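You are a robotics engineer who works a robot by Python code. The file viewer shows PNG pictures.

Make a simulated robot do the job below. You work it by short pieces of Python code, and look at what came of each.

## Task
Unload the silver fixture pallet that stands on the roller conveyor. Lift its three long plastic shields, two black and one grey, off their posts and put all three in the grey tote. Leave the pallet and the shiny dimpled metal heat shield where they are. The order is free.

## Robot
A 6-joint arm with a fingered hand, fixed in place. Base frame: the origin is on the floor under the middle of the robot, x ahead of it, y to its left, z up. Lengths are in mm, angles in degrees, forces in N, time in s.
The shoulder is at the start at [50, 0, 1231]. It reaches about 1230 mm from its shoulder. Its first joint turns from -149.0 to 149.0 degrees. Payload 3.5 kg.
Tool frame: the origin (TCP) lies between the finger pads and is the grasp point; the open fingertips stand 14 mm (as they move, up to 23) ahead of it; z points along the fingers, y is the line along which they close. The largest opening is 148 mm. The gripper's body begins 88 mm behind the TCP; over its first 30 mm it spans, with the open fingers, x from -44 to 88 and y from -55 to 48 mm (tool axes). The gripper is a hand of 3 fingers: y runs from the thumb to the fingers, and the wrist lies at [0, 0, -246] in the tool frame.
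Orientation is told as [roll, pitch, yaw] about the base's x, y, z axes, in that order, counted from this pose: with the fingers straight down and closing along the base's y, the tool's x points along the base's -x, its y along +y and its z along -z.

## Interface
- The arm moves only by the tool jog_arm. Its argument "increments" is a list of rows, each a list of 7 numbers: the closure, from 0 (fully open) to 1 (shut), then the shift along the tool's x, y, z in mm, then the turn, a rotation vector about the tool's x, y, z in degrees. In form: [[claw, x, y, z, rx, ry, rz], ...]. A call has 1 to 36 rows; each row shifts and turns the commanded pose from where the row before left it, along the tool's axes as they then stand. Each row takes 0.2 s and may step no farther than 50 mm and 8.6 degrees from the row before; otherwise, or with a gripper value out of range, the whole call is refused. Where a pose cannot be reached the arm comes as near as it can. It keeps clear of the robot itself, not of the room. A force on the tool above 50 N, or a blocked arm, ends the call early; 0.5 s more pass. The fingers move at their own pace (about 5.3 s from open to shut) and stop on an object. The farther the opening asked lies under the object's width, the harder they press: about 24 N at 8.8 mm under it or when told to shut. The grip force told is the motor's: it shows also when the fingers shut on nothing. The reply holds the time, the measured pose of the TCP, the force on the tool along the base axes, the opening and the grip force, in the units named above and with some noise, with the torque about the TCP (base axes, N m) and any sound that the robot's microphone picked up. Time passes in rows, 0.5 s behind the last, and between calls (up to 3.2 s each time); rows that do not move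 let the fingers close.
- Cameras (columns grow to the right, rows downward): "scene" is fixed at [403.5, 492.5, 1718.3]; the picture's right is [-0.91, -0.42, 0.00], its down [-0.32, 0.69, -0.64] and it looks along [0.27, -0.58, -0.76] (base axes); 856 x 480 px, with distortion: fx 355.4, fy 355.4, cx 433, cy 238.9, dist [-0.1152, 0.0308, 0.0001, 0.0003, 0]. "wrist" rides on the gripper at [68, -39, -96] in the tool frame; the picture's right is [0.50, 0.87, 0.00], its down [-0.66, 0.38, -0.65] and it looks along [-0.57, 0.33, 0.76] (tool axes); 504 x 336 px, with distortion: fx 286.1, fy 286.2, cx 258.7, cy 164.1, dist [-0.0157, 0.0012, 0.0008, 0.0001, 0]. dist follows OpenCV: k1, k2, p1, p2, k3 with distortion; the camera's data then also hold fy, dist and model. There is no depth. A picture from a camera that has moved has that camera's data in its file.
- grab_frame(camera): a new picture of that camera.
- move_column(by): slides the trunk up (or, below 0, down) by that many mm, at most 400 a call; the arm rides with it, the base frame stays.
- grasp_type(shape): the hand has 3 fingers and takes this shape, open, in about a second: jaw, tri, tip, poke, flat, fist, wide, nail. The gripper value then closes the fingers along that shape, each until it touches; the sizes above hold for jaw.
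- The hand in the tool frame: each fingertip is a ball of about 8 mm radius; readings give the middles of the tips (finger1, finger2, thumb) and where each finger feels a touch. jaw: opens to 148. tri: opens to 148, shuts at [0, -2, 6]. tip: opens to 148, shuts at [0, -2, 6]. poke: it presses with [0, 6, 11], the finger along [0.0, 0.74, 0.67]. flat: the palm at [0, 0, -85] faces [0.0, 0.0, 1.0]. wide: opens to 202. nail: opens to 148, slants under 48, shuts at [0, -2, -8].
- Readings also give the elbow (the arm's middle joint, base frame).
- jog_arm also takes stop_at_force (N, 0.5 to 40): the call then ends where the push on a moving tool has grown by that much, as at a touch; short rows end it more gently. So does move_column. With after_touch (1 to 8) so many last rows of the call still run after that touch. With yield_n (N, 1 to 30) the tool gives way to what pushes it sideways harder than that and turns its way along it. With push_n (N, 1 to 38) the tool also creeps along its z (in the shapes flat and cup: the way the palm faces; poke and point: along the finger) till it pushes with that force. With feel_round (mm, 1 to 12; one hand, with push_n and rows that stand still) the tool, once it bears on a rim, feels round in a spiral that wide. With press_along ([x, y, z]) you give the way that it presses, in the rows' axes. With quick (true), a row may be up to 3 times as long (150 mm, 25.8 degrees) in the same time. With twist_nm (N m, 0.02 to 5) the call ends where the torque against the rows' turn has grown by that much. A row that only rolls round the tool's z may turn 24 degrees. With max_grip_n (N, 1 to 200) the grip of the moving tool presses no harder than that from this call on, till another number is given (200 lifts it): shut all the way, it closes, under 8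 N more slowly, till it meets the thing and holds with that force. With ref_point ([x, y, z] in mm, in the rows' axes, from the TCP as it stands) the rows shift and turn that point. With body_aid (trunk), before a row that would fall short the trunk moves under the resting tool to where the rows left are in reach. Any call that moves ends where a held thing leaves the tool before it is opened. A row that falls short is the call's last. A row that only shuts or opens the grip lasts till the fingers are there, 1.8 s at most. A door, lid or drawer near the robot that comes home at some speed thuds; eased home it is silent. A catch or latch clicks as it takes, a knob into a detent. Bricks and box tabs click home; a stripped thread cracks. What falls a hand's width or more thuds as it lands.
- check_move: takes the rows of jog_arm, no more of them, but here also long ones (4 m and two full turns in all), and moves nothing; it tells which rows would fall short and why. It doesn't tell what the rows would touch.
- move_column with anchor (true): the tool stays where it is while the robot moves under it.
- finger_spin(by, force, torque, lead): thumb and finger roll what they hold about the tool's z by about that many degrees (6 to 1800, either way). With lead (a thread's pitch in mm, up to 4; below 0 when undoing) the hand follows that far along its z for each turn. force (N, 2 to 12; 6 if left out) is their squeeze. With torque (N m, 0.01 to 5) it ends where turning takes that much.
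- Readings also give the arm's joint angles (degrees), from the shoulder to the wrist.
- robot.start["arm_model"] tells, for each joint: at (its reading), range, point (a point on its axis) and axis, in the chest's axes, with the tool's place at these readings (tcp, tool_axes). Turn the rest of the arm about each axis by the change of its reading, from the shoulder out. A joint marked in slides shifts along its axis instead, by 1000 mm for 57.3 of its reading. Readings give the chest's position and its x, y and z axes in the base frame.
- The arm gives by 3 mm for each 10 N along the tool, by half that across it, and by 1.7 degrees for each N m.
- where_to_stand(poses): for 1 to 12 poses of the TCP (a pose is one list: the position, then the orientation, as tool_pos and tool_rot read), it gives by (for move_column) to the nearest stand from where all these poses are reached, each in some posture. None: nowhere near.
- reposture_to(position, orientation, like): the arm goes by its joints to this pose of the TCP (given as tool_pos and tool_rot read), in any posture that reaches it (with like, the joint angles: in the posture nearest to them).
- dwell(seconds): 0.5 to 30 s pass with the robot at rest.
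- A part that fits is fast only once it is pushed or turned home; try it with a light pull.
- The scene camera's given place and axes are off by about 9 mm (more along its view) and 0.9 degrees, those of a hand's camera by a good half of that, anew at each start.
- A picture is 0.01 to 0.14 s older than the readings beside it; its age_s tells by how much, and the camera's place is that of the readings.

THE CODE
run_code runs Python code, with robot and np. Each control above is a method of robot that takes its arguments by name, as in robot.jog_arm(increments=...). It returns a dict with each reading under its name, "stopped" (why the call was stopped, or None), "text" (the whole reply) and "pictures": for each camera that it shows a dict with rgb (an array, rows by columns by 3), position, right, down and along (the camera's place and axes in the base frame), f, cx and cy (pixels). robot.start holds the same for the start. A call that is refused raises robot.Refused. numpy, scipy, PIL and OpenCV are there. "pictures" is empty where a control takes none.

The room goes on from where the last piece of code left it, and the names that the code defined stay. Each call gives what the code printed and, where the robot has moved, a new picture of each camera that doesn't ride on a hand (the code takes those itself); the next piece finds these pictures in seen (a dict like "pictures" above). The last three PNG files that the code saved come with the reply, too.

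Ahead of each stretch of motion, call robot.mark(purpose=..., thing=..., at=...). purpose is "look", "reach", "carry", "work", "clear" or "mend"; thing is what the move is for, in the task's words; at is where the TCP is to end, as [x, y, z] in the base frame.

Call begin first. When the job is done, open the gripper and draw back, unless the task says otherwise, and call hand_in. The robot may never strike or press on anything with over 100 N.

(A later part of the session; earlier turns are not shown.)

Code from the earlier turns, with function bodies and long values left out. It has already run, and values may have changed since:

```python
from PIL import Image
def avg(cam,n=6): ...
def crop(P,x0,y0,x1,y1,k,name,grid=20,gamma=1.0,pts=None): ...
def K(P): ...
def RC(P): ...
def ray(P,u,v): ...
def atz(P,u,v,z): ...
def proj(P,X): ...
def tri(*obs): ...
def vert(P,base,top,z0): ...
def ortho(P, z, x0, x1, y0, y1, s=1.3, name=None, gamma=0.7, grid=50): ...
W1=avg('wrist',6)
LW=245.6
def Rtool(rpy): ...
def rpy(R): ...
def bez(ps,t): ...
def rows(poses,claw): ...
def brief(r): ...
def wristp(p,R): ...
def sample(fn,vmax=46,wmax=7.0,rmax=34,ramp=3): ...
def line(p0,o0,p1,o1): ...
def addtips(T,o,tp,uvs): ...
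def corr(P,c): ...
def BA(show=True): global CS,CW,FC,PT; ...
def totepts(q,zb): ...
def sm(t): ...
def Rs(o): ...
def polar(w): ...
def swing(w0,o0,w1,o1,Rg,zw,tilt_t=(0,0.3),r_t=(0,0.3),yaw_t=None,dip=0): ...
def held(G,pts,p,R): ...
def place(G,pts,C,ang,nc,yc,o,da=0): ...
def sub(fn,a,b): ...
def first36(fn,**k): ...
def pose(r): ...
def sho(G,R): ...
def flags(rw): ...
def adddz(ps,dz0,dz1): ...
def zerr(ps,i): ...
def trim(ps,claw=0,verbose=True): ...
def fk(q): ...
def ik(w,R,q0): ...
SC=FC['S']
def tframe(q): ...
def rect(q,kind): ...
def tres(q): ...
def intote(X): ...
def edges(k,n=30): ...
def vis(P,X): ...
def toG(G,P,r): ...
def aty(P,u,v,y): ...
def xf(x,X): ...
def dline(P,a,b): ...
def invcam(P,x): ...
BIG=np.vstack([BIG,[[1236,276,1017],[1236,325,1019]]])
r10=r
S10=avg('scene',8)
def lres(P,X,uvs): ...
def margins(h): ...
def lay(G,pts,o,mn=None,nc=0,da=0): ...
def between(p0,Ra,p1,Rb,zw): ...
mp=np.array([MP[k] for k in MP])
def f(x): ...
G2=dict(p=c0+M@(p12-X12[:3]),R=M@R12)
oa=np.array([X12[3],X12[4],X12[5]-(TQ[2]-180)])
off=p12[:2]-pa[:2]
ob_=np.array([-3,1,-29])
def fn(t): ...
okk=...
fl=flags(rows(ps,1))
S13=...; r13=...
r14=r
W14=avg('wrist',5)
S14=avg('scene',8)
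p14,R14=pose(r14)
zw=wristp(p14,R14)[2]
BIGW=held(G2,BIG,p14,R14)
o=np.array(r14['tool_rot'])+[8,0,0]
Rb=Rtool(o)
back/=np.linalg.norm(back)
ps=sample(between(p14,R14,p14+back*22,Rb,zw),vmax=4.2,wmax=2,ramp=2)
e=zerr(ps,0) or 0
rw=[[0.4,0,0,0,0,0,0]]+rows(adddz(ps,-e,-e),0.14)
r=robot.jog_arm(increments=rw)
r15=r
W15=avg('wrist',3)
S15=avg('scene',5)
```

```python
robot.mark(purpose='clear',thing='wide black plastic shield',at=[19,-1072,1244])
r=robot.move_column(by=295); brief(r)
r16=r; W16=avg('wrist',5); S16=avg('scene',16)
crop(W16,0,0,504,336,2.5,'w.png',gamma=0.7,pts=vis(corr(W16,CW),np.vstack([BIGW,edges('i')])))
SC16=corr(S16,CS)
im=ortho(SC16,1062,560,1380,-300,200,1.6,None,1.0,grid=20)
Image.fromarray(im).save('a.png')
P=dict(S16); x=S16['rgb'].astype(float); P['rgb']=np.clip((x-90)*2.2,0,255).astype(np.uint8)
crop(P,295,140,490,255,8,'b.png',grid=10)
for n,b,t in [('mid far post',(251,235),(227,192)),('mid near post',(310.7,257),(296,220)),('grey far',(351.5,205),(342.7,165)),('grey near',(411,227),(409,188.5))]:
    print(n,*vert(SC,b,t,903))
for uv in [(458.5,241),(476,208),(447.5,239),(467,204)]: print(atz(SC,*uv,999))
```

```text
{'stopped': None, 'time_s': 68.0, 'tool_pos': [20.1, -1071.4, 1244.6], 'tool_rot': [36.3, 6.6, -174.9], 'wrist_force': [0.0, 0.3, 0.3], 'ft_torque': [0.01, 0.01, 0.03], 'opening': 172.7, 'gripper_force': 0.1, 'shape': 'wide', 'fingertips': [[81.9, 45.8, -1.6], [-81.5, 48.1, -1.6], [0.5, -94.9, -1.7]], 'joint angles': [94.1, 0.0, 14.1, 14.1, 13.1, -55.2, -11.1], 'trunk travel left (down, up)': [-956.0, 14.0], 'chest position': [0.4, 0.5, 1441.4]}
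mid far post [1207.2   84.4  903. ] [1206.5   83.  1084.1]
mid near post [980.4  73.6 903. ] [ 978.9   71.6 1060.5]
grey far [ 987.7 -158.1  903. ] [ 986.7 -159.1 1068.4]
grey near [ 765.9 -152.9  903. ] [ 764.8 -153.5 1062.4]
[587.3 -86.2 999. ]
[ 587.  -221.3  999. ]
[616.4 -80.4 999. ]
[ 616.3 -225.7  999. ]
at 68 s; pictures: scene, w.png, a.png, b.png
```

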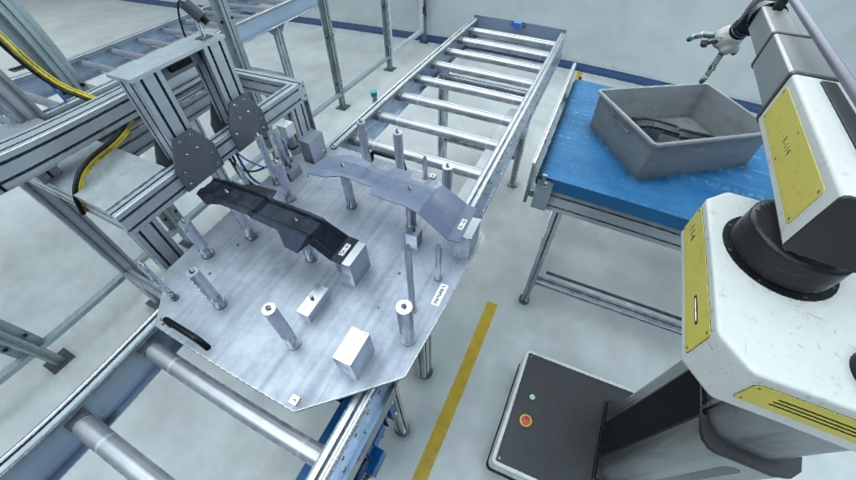

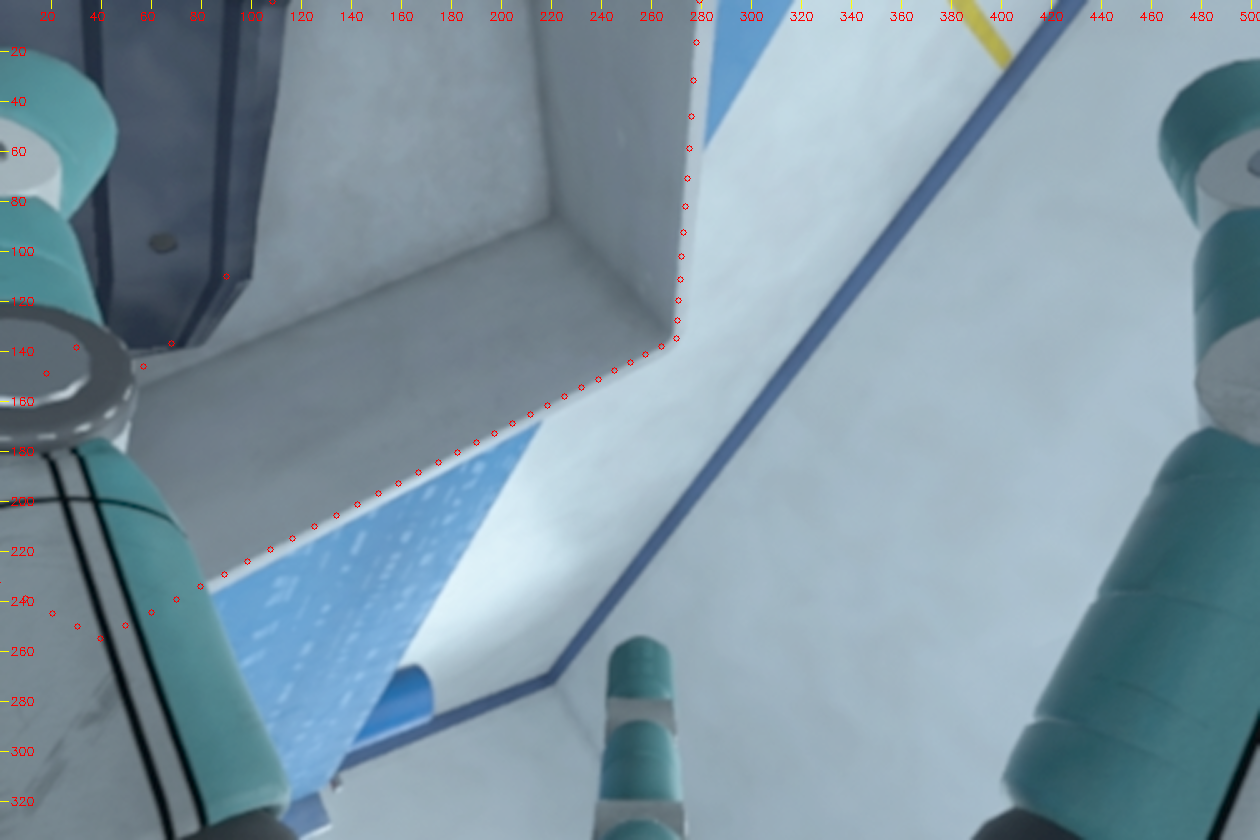

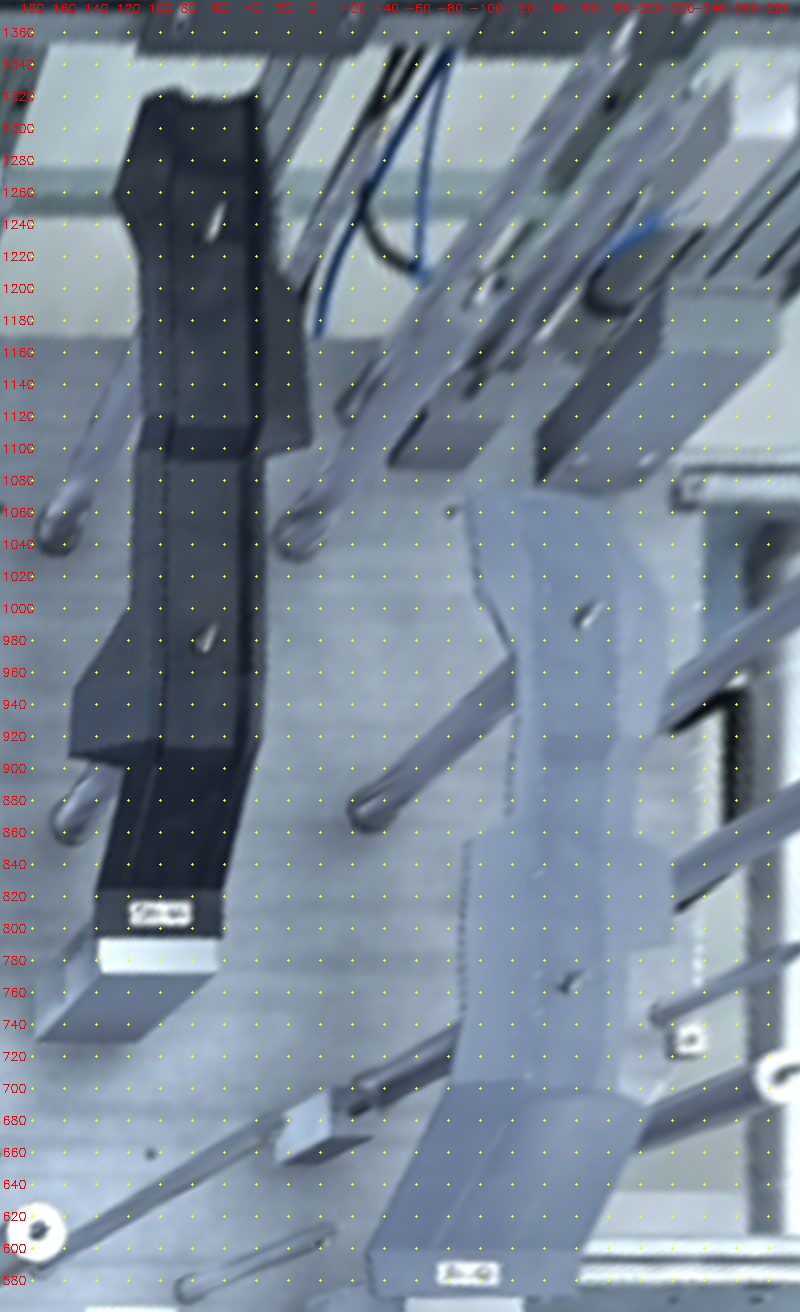

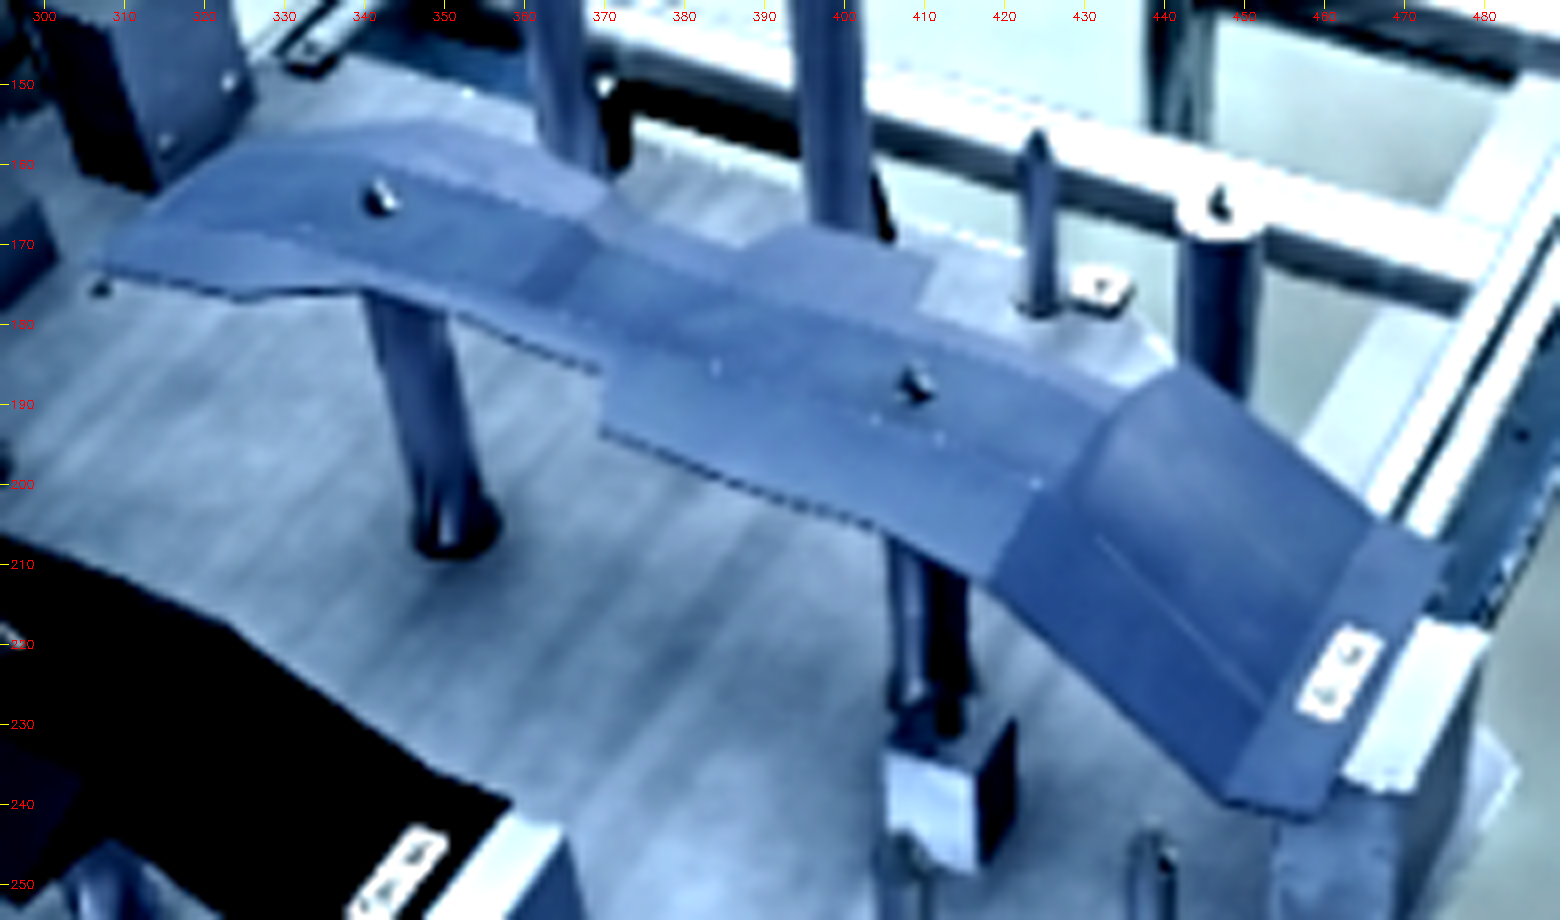

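```python
def goto(pxy,R,r,check=False):
    zw=r['chest position'][2]; zw=1231+(-746-r['trunk travel left (down, up)'][0])+0.1
    P=np.r_[pxy[:2],zw+R[2,2]*LW]; q=ik(wristp(P,R),R,r['joint angles'])
    if check: return P,q
    return robot.reposture_to(position=P.tolist(),orientation=rpy(R).tolist(),like=q)
P,q=goto([950,-350],Rtool([0,0,0]),r,True); print(P,q)
robot.mark(purpose='reach',thing='narrow black plastic shield',at=[1068,92,1068])
r=goto([950,-350],Rtool([0,0,0]),r); brief(r)
r17=r; W17=avg('wrist',8); S17=avg('scene',4)
crop(W17,0,0,504,336,3,'w.png',gamma=0.9)
```

```text
[ 950.  -350.  1195.5] [21.25050550713324, 0.0, 15.064285339423561, 15.064285339423561, 0.00027451758890133064, -89.99672509419848, -111.25050428012989]
{'stopped': None, 'time_s': 72.9, 'tool_pos': [950.7, -349.6, 1194.9], 'tool_rot': [0.2, 0.1, -0.2], 'wrist_force': [0.9, 0.3, -0.4], 'ft_torque': [-0.01, -0.03, -0.01], 'opening': 172.7, 'gripper_force': 0.1, 'shape': 'wide', 'fingertips': [[81.9, 45.8, -1.6], [-81.5, 48.1, -1.6], [0.5, -94.9, -1.7]], 'joint angles': [21.3, 0.0, 15.1, 15.1, 0.2, -90.2, -111.0], 'trunk travel left (down, up)': [-956.0, 14.0], 'chest position': [0.3, 0.4, 1441.3]}
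at 73 s; pictures: scene, w.png
```

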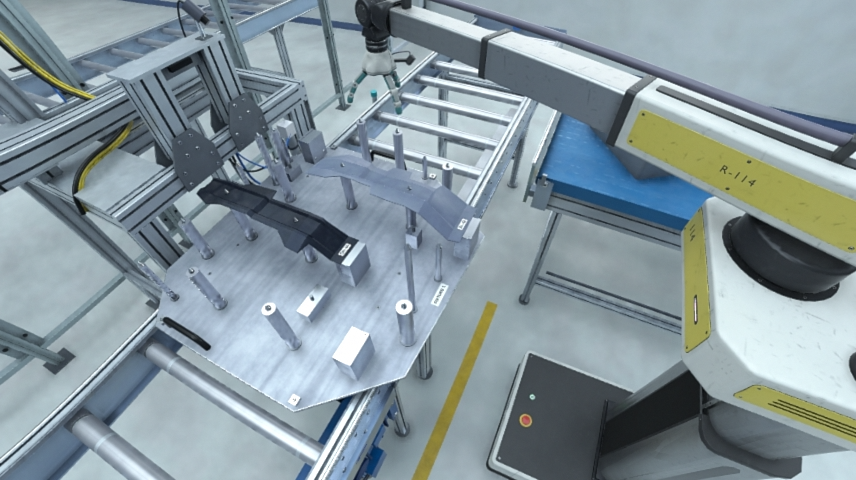

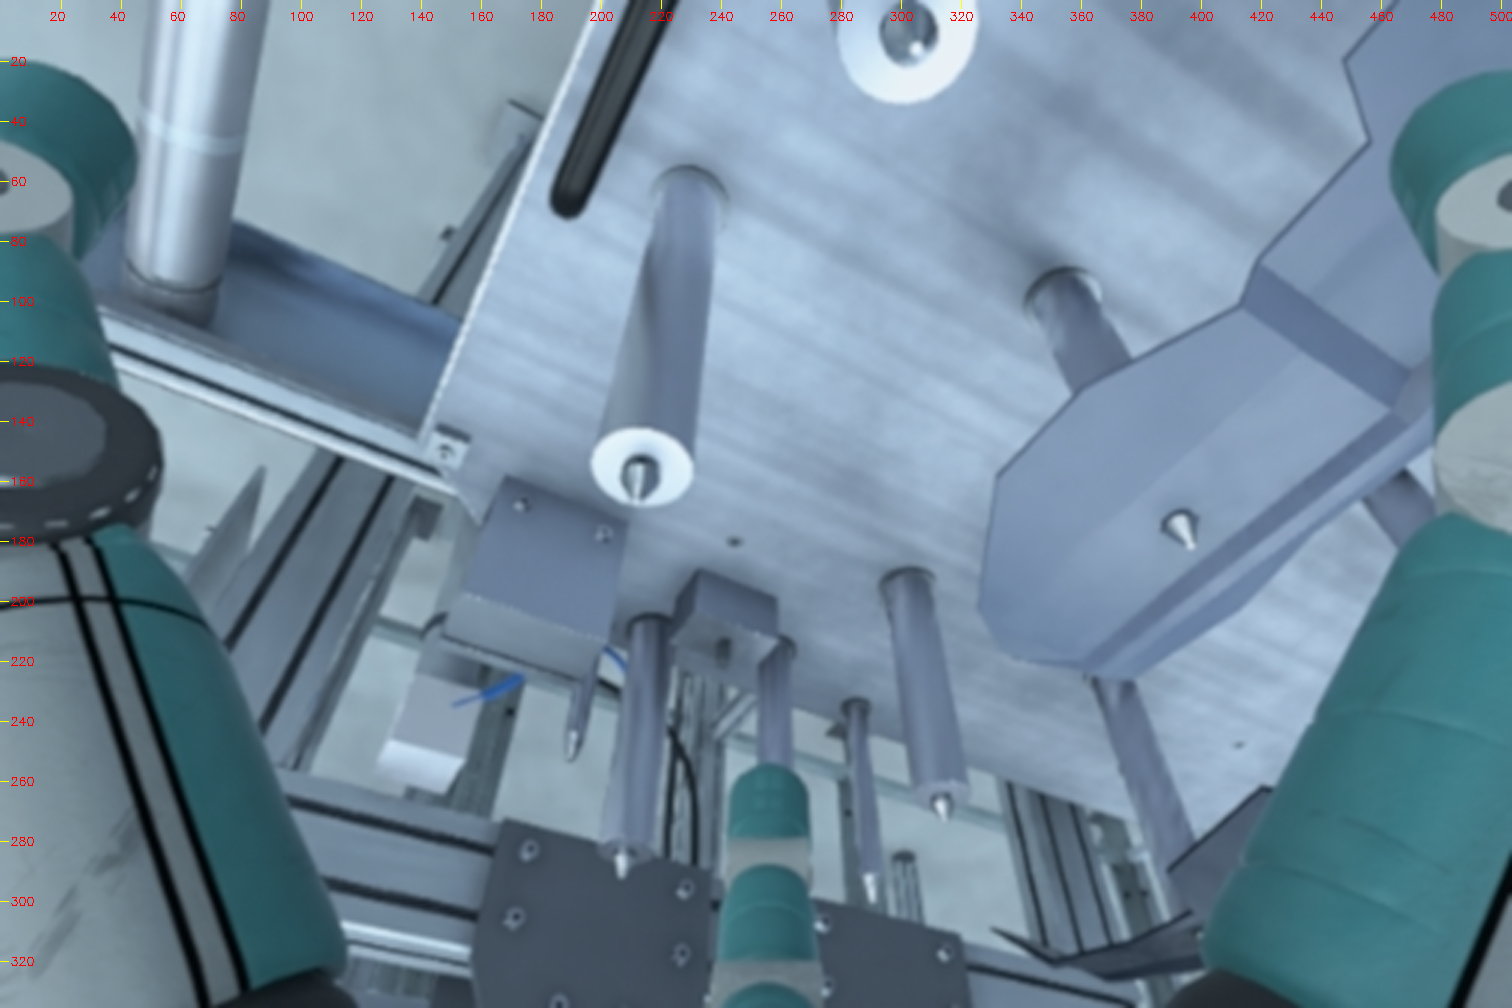

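```python
def tw(r): return np.array(r['tool_pos'])+np.array(r['fingertips'])@pose(r)[1].T
tiles=[]
for S,rr,idx in [(S17,r17,[0,1]),(S16,r16,[0,1,2]),(S15,r15,[0]),(S10,r10,[0]),(S13,r13,[2])]:
    for i in idx:
        u,v=proj(SC,tw(rr)[i])[0]; x0,y0=int(u)-12,int(v)-12
        crop(S,x0,y0,x0+25,y0+25,14,'t.png',grid=5,pts=[(u,v)]); tiles.append(np.array(Image.open('t.png'))); print(round(u,1),round(v,1))
import os; os.remove('t.png')
Image.fromarray(np.vstack([np.hstack(tiles[:4]),np.hstack(tiles[4:])])).save('a.png')
crop(W17,300,130,504,336,6,'b.png',grid=10,gamma=0.8)
W17c=corr(W17,CW)
for n,a,b in [('t1',(360.5,121.3),(213.5,155)),('t2',(397,131.7),(302,11)),('bolt',(307,175.7),(244.3,180)),('gpin2',(342.5,165),(392.5,174.5)),('gtab',(393.5,167.8),(447,20)),('gtab0',(387,171),(455.5,47)),('gstepR0',(374,167),(419,87)),('gstepR1',(371.5,163),(413,101)),('gw1',(347,154.3),(332,158)),('gw0',(357,156.5),(360,130)),('gfarL',(307,172.5),(378,225)),('mwing',(276,190.5),(420,262)),('mwing2',(249,183.8),(389,290))]:
    print(n,tri((SC,*a),(W17c,*b)))
```

```text
398.2 110.5
349.5 99.5
688.3 39.0
732.2 52.1
700.7 80.2
653.7 110.8
667.2 119.5
676.2 113.6
t1 (array([1037.7, -344.3, 1097.4]), [0.7, 0.7])
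t2 (array([ 903.3, -343.4, 1093.6]), [0.9, 0.9])
bolt (array([1222.4, -220.8,  900.8]), [1.1, 1.1])
gpin2 (array([ 987.9, -158.1, 1069.7]), [1.4, 1.4])
gtab (array([ 855.7, -228.2, 1049.8]), [0.3, 0.3])
gtab0 (array([ 865.5, -205.2, 1051.7]), [0.9, 0.9])
gstepR0 (array([ 907. , -203.4, 1054. ]), [0.5, 0.5])
gstepR1 (array([ 916.9, -205.8, 1064.5]), [0.6, 0.6])
gw1 (array([1012.8, -219.7, 1056.7]), [1.5, 1.5])
gw0 (array([ 971.8, -219.1, 1059.5]), [4.5, 4.5])
gfarL (array([1069.9,  -93.7, 1061.5]), [0.6, 0.6])
mwing (array([1093.6,   13. , 1072.6]), [0.8, 0.8])
mwing2 (array([1174.5,   29.6, 1080.1]), [1.4, 1.4])
at 73 s; pictures: a.png, b.png
```

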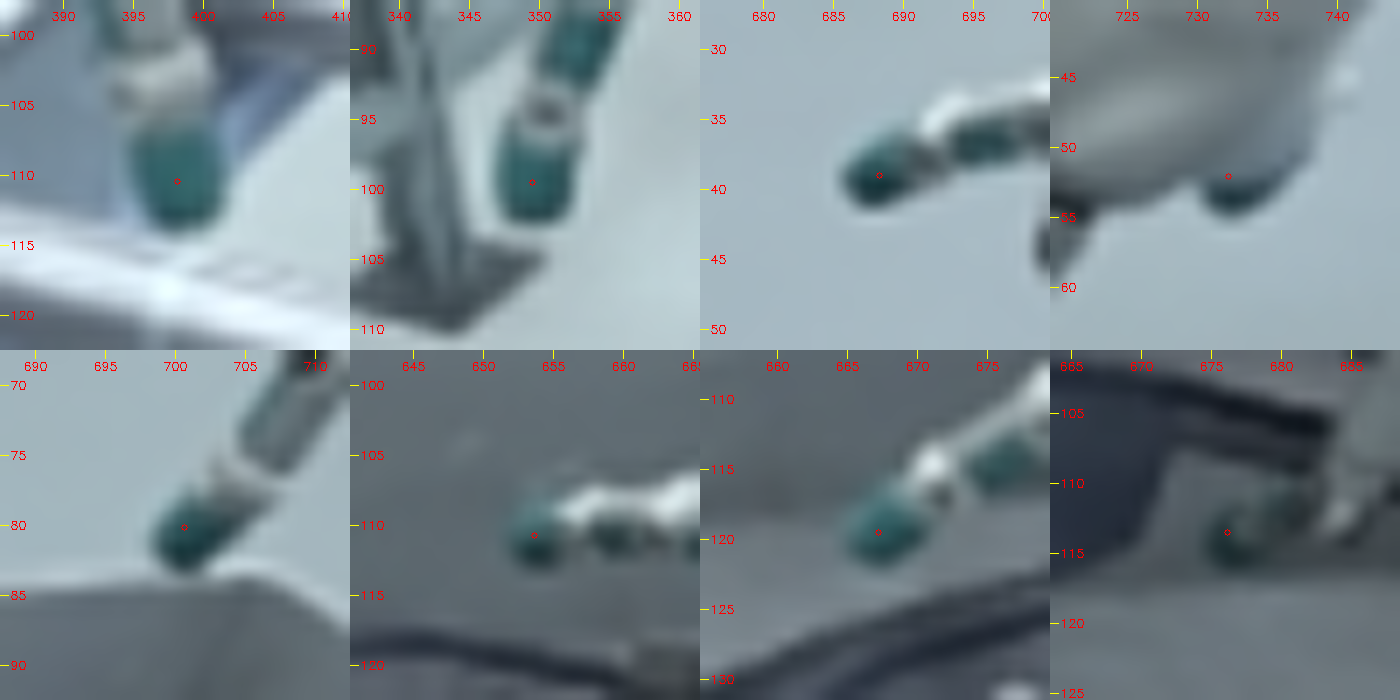

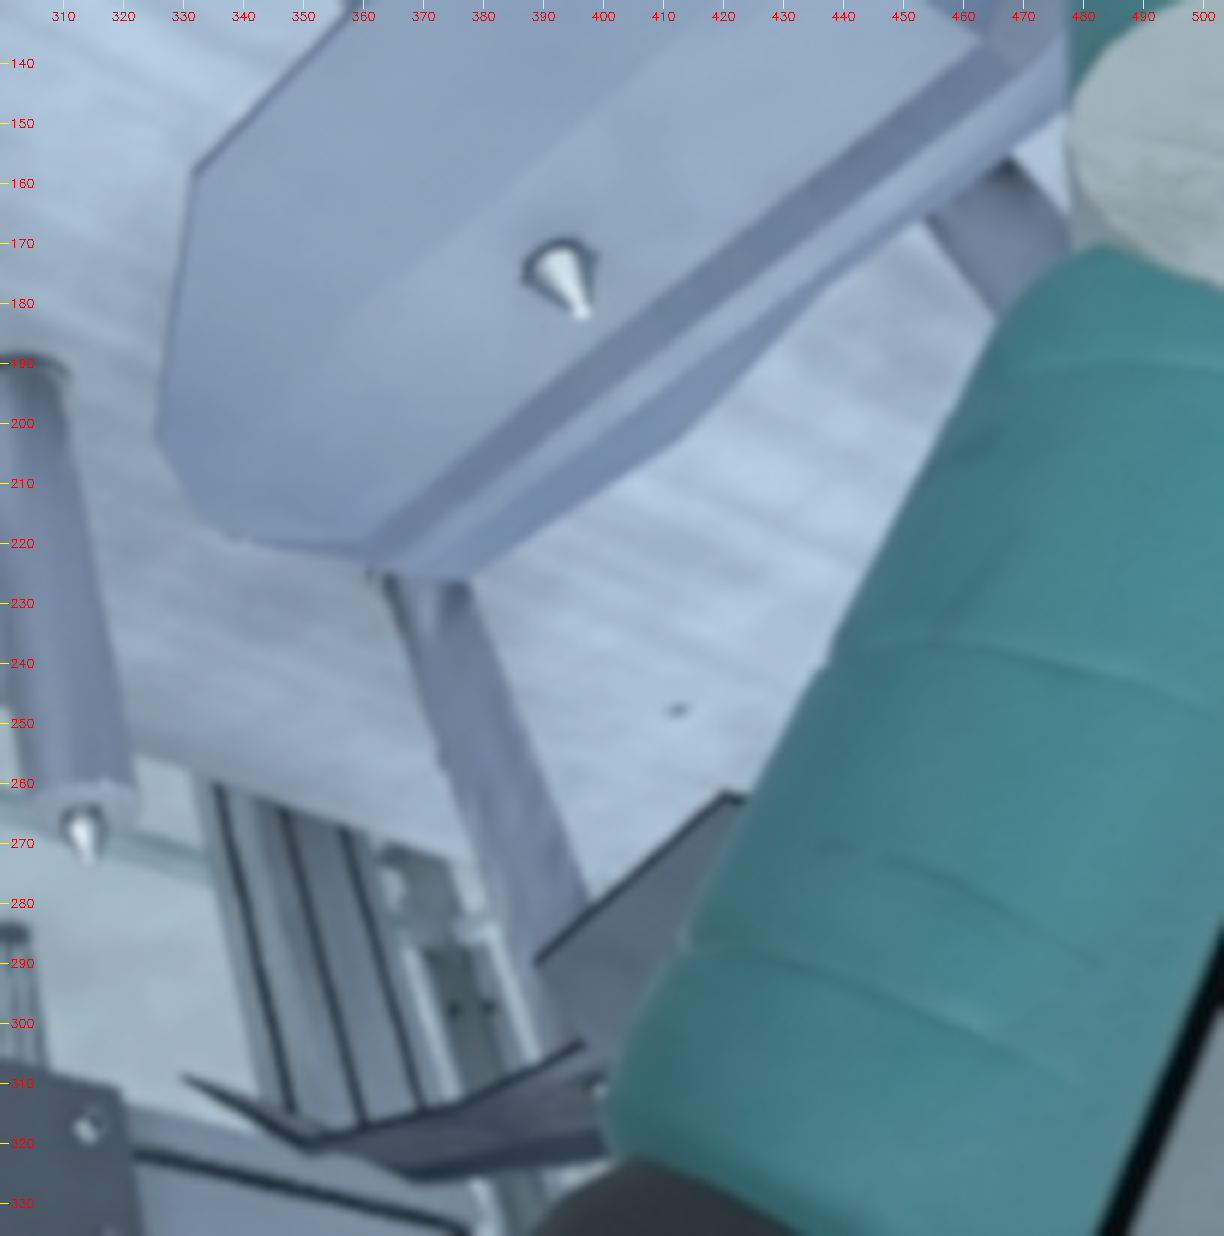

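```python
print('mid tip',[aty(W17c,329.5,308.5,y) for y in (35,45,55)]); print('mid crease R',tri((SC,213,178.3),(W17c,350,321)),'crease L',tri((SC,196.5,193),(W17c,368,326)))
for uv in [(325,202),(332,216),(338,219.5),(360,219.5),(361,224),(378,226)]:
    print(uv,[atz(W17c,*uv,z) for z in (1020,1040,1060)])
print(tri((SC,325,157),(W17c,325,202)),tri((SC,326,176.5),(W17c,413,203)),tri((SC,340,175.7),(W17c,437,178)))
print('mid edges');
for uv in [(277,229.5),(251,217),(246,213.5),(220,204),(323,217.5),(271.5,198.5)]:
    print(uv,[atz(SC,*uv,z) for z in (1050,1060,1070,1080)])
print(tri((SC,277,229.5),(FC['W1'],122,305)))
crop(W1,80,240,180,336,10,'a.png',grid=10,gamma=0.6,pts=proj(FC['W1'],[atz(SC,277,229.5,z) for z in (1050,1060,1070)]+[atz(SC,284,246,z) for z in (1040,1050,1060)]))
```

```text
mid tip [array([1325.8,   35. , 1052.9]), array([1336.3,   45. , 1047.2]), array([1346.7,   55. , 1041.5])]
mid crease R (array([1296.6,   54.7, 1081.8]), [1.0, 1.0]) crease L (array([1306.5,  115. , 1075. ]), [3.7, 3.7])
(325, 202) [array([1101.2, -149.5, 1020. ]), array([1085.1, -167. , 1040. ]), array([1069. , -184.5, 1060. ])]
(332, 216) [array([1121.2, -119.9, 1020. ]), array([1103.7, -139.6, 1040. ]), array([1086.1, -159.3, 1060. ])]
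(338, 219.5) [array([1123.3, -106.3, 1020. ]), array([1105.6, -126.9, 1040. ]), array([1087.9, -147.6, 1060. ])]
(360, 219.5) [array([1106.5,  -76.4, 1020. ]), array([1090. ,  -99.2, 1040. ]), array([1073.5, -122.1, 1060. ])]
(361, 224) [array([1114.2,  -67. , 1020. ]), array([1097.1,  -90.6, 1040. ]), array([1080.1, -114.1, 1060. ])]
(378, 226) [array([1104.7,  -39.6, 1020. ]), array([1088.4,  -65.1, 1040. ]), array([1072. ,  -90.7, 1060. ])]
(array([1071.2, -181.8, 1056.5]), [0.5, 0.5]) (array([1007.9,  -98.9, 1066.7]), [3.7, 3.7]) (array([ 966. , -113.1, 1071.3]), [1.8, 1.8])
mid edges
(277, 229.5) [array([1012.8,  112.8, 1050. ]), array([1003.8,  118.3, 1060. ]), array([ 994.8,  123.8, 1070. ]), array([ 985.8,  129.4, 1080. ])]
(251, 217) [array([1109.4,  107.6, 1050. ]), array([1099. ,  113.3, 1060. ]), array([1088.5,  118.9, 1070. ]), array([1078.1,  124.5, 1080. ])]
(246, 213.5) [array([1132. ,  103.5, 1050. ]), array([1121.2,  109.2, 1060. ]), array([1110.4,  114.9, 1070. ]), array([1099.6,  120.5, 1080. ])]
(220, 204) [array([1230.4,  106.9, 1050. ]), array([1218.1,  112.5, 1060. ]), array([1205.9,  118.1, 1070. ]), array([1193.7,  123.8, 1080. ])]
(323, 217.5) [array([ 927.2,   27.8, 1050. ]), array([ 919.4,   34.6, 1060. ]), array([ 911.7,   41.4, 1070. ]), array([ 903.9,   48.2, 1080. ])]
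(271.5, 198.5) [array([1105.8,   28.3, 1050. ]), array([1095.4,   35.1, 1060. ]), array([1085. ,   41.9, 1070. ]), array([1074.6,   48.7, 1080. ])]
(array([ 999.5,  119.9, 1066.8]), [2.1, 2.1])
at 73 s; pictures: a.png
```

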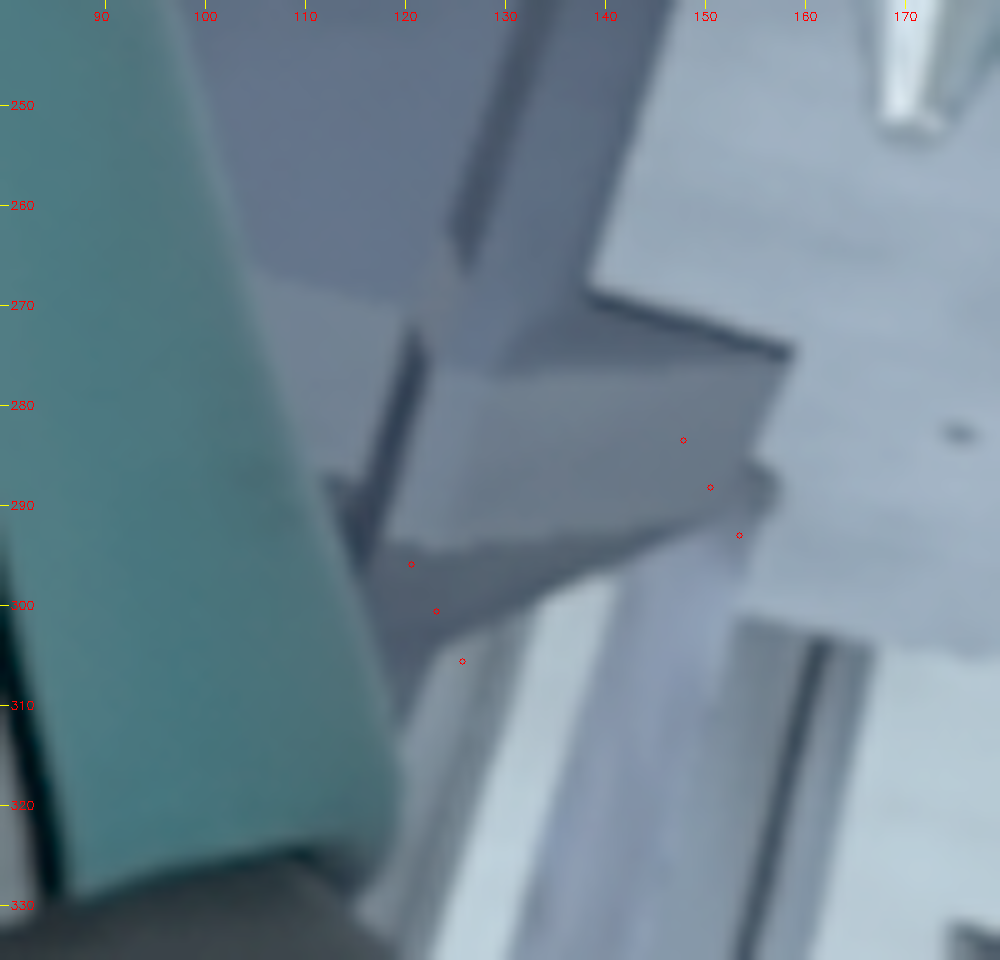

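```python
r=goto([1068,98],Rtool([0,-8,0]),r); brief(r)
r18=r; W18=avg('wrist',8); S18=avg('scene',4); W18c=corr(W18,CW)
crop(W18,0,0,504,336,3,'w.png',gamma=0.6)
Image.fromarray(np.hstack([ortho(P,1070,940,1380,-20,180,2.2,None,0.6,grid=20) for P in (W18c,SC16)])).save('a.png')
```

```text
{'stopped': None, 'time_s': 75.2, 'tool_pos': [1067.7, 98.5, 1196.9], 'tool_rot': [-0.2, -7.9, -0.2], 'wrist_force': [0.1, -0.2, 0.4], 'ft_torque': [0.01, 0.0, 0.02], 'opening': 172.7, 'gripper_force': 0.0, 'shape': 'wide', 'fingertips': [[81.9, 45.8, -1.6], [-81.5, 48.1, -1.6], [0.5, -94.9, -1.7]], 'joint angles': [-5.8, 0.0, 15.7, 15.7, -1.1, -82.1, -84.0], 'trunk travel left (down, up)': [-956.0, 14.0], 'chest position': [0.8, 0.6, 1439.5]}
at 75 s; pictures: scene, w.png, a.png
```

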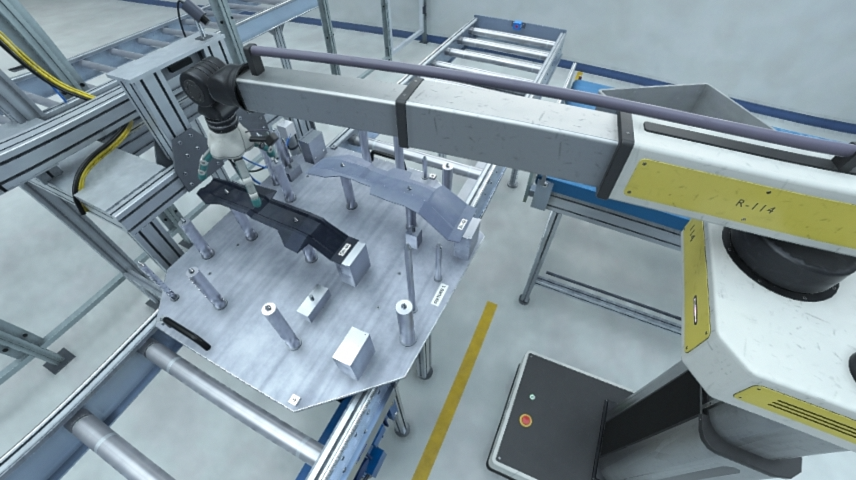

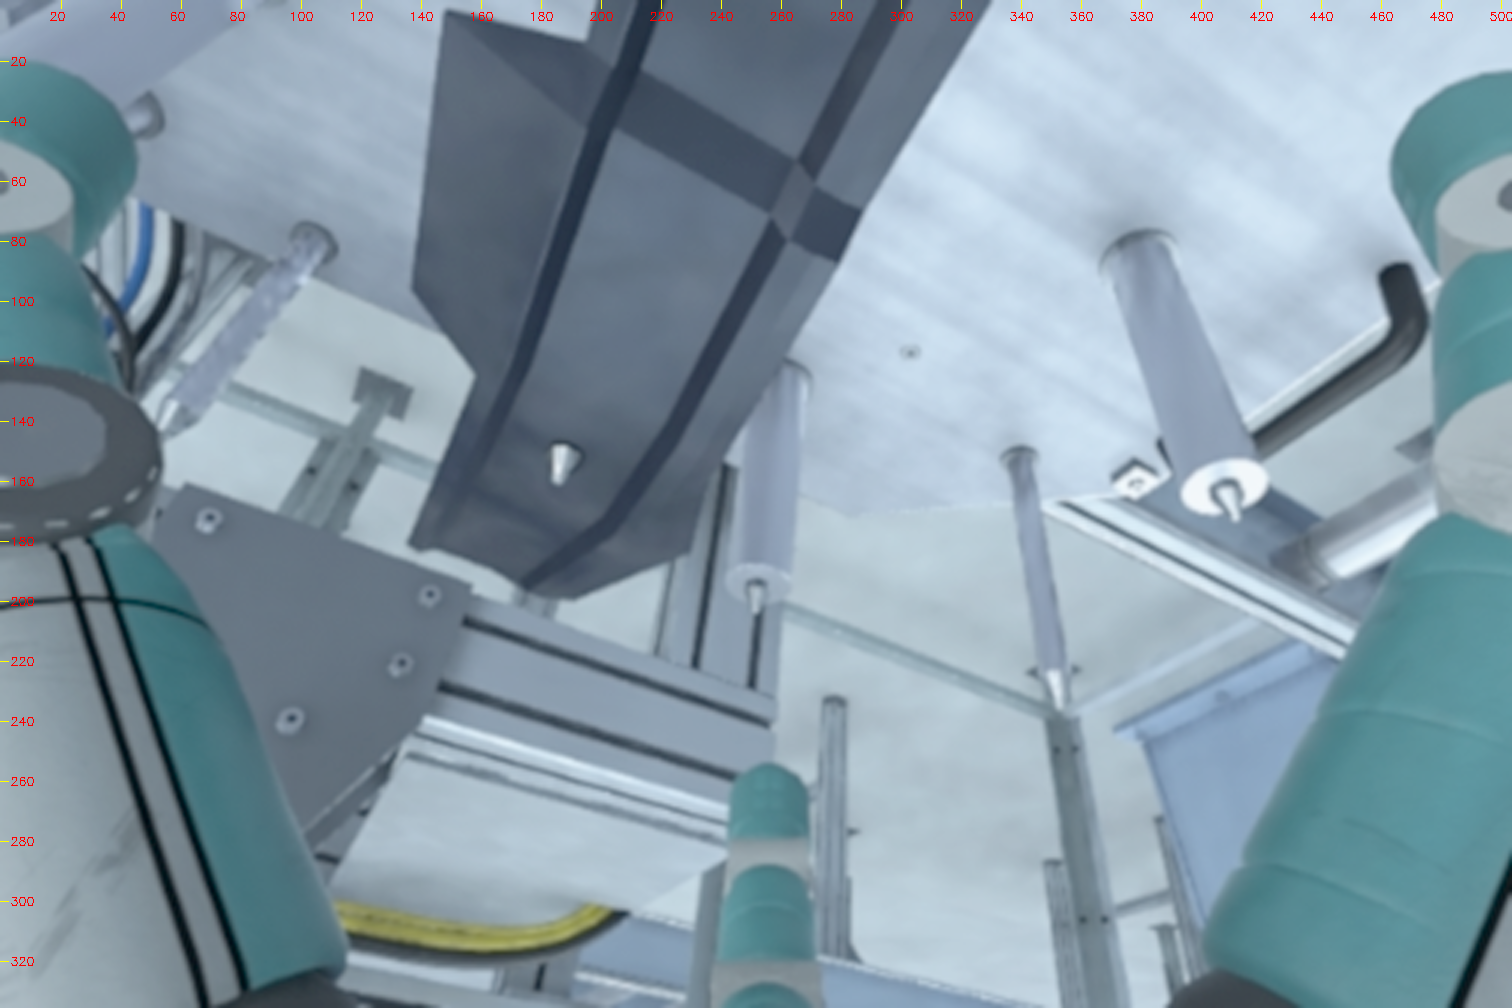

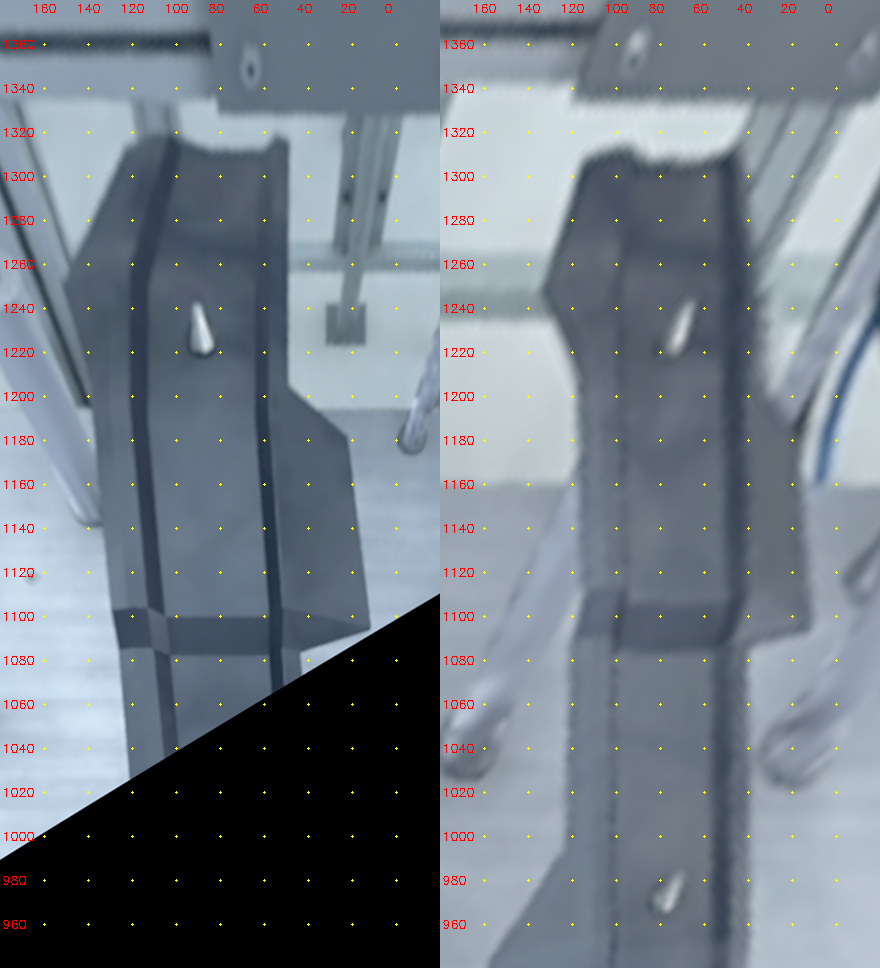

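```python
MM={}
for n,a,b in [('Lstep0',(251,217),(287,70)),('Lstep1',(246,213.3),(278,87.5)),('Rnotch',(271.5,198.5),(194.5,14)),('wing',(276,190.5),(148,3)),('wing2',(249,183.8),(137,96)),('Lwide',(205,203.3),(229,184)),('creaseR',(213,178.3),(138,182)),('creaseL',(196.5,193),(190,199)),('pin2',(227,192),(187.5,151)),('cstep0',(256.5,212.5),(265,53)),('gusset',(188.5,191),(157,194.5)),('gb1',(191,183.3),(143,198)),('gb2',(184.7,172.7),(133.3,221)),('gb3',(217.5,162.3),(69,173)),('gb4',(187,155),(96.7,239.5))]:
    MM[n],e=tri((SC,*a),(W18c,*b)); print(n,MM[n],e)
for uv in [(128,80),(224,35),(207,22)]:
    o,d=ray(SC,*uv); print(uv,[o+d*(x-o[0])/d[0] for x in (1380,1420,1460)])
```

```text
Lstep0 [1081.4  123.2 1077.4] [0.5, 0.5]
Lstep1 [1094.3  123.3 1085.7] [0.3, 0.3]
Rnotch [1082.5   43.8 1072.7] [0.3, 0.3]
wing [1094.    12.2 1071.1] [0.1, 0.1]
wing2 [1181.6   23.9 1073.1] [2.5, 2.5]
Lwide [1227.4  143.4 1088.1] [1.0, 1.0]
creaseR [1300.    53.  1079.3] [1.0, 1.0]
creaseL [1296.1  119.  1079.3] [1.0, 1.0]
pin2 [1203.    85.2 1088.2] [1.0, 1.0]
cstep0 [1081.1  102.5 1074.2] [0.7, 0.7]
gusset [1417.6   86.5 1014.1] [0.3, 0.3]
gb1 [1414.7   67.8 1031.2] [0.0, 0.0]
gb2 [1411.6   67.8 1075.1] [0.3, 0.3]
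gb3 [1414.1  -43.3 1032.2] [0.5, 0.5]
gb4 [1411.5   33.1 1116.8] [0.7, 0.7]
(128, 80) [array([1380. ,   76.9, 1375.7]), array([1420. ,   60.1, 1361.4]), array([1460. ,   43.3, 1347.1])]
(224, 35) [array([1380. , -223. , 1370.8]), array([1420. , -252.1, 1356.3]), array([1460. , -281.3, 1341.8])]
(207, 22) [array([1380. , -186.7, 1417.9]), array([1420. , -214.3, 1405.3]), array([1460. , -241.9, 1392.8])]
at 75 s; pictures: none, as the robot has not moved
```

```python
robot.mark(purpose='reach',thing='narrow black plastic shield',at=[1068,98,1068])
r=robot.move_column(by=-129.5); brief(r)
r=robot.jog_arm(increments=[[1,0,0,0,0,0,0]]*16,max_grip_n=18); brief(r)
if r['gripper_force']<14 and not r['stopped']:
    r=robot.jog_arm(increments=[[1,0,0,0,0,0,0]]*6); brief(r)
r19=r; W19=avg('wrist',4); S19=avg('scene',4)
crop(W19,0,0,504,336,2.5,'w.png',gamma=0.6)
crop(S19,180,140,380,280,7,'b.png',grid=10,gamma=0.7)
```

```text
{'stopped': None, 'time_s': 77.0, 'tool_pos': [1069.1, 98.7, 1065.5], 'tool_rot': [-0.1, -7.9, -0.1], 'wrist_force': [-0.5, 0.4, 0.0], 'ft_torque': [0.01, 0.02, 0.0], 'opening': 172.7, 'gripper_force': 0.0, 'shape': 'wide', 'fingertips': [[81.9, 45.8, -1.6], [-81.5, 48.1, -1.6], [0.5, -94.9, -1.7]], 'joint angles': [-5.7, 0.0, 15.7, 15.7, -1.0, -82.0, -84.1], 'trunk travel left (down, up)': [-826.0, 144.0], 'chest position': [-0.5, 0.5, 1310.0]}
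{'stopped': None, 'time_s': 85.1, 'tool_pos': [1067.2, 99.6, 1068.6], 'tool_rot': [-0.2, -8.0, 0.6], 'wrist_force': [0.7, 4.4, 0.0], 'mean force': [0.55, 2.33, 0.22], 'ft_torque': [-0.05, -0.04, 0.35], 'opening': 78.6, 'gripper_force': 18.0, 'shape': 'wide', 'fingertips': [[29.2, 20.5, 4.3], [-29.2, 23.3, 4.4], [-0.2, -60.1, 4.4]], 'touch': [[43.0, 22.4, -13.2], [-45.2, 24.7, -19.4], [0.0, -57.1, -8.6]], 'joint angles': [-5.8, 0.0, 15.7, 15.7, -1.0, -81.9, -84.6], "joints allow a turn about the tool's z of": [250.0, -80.0], 'trunk travel left (down, up)': [-826.0, 144.0], 'chest position': [0.4, 0.7, 1311.3]}
at 85 s; pictures: scene, w.png, b.png
```

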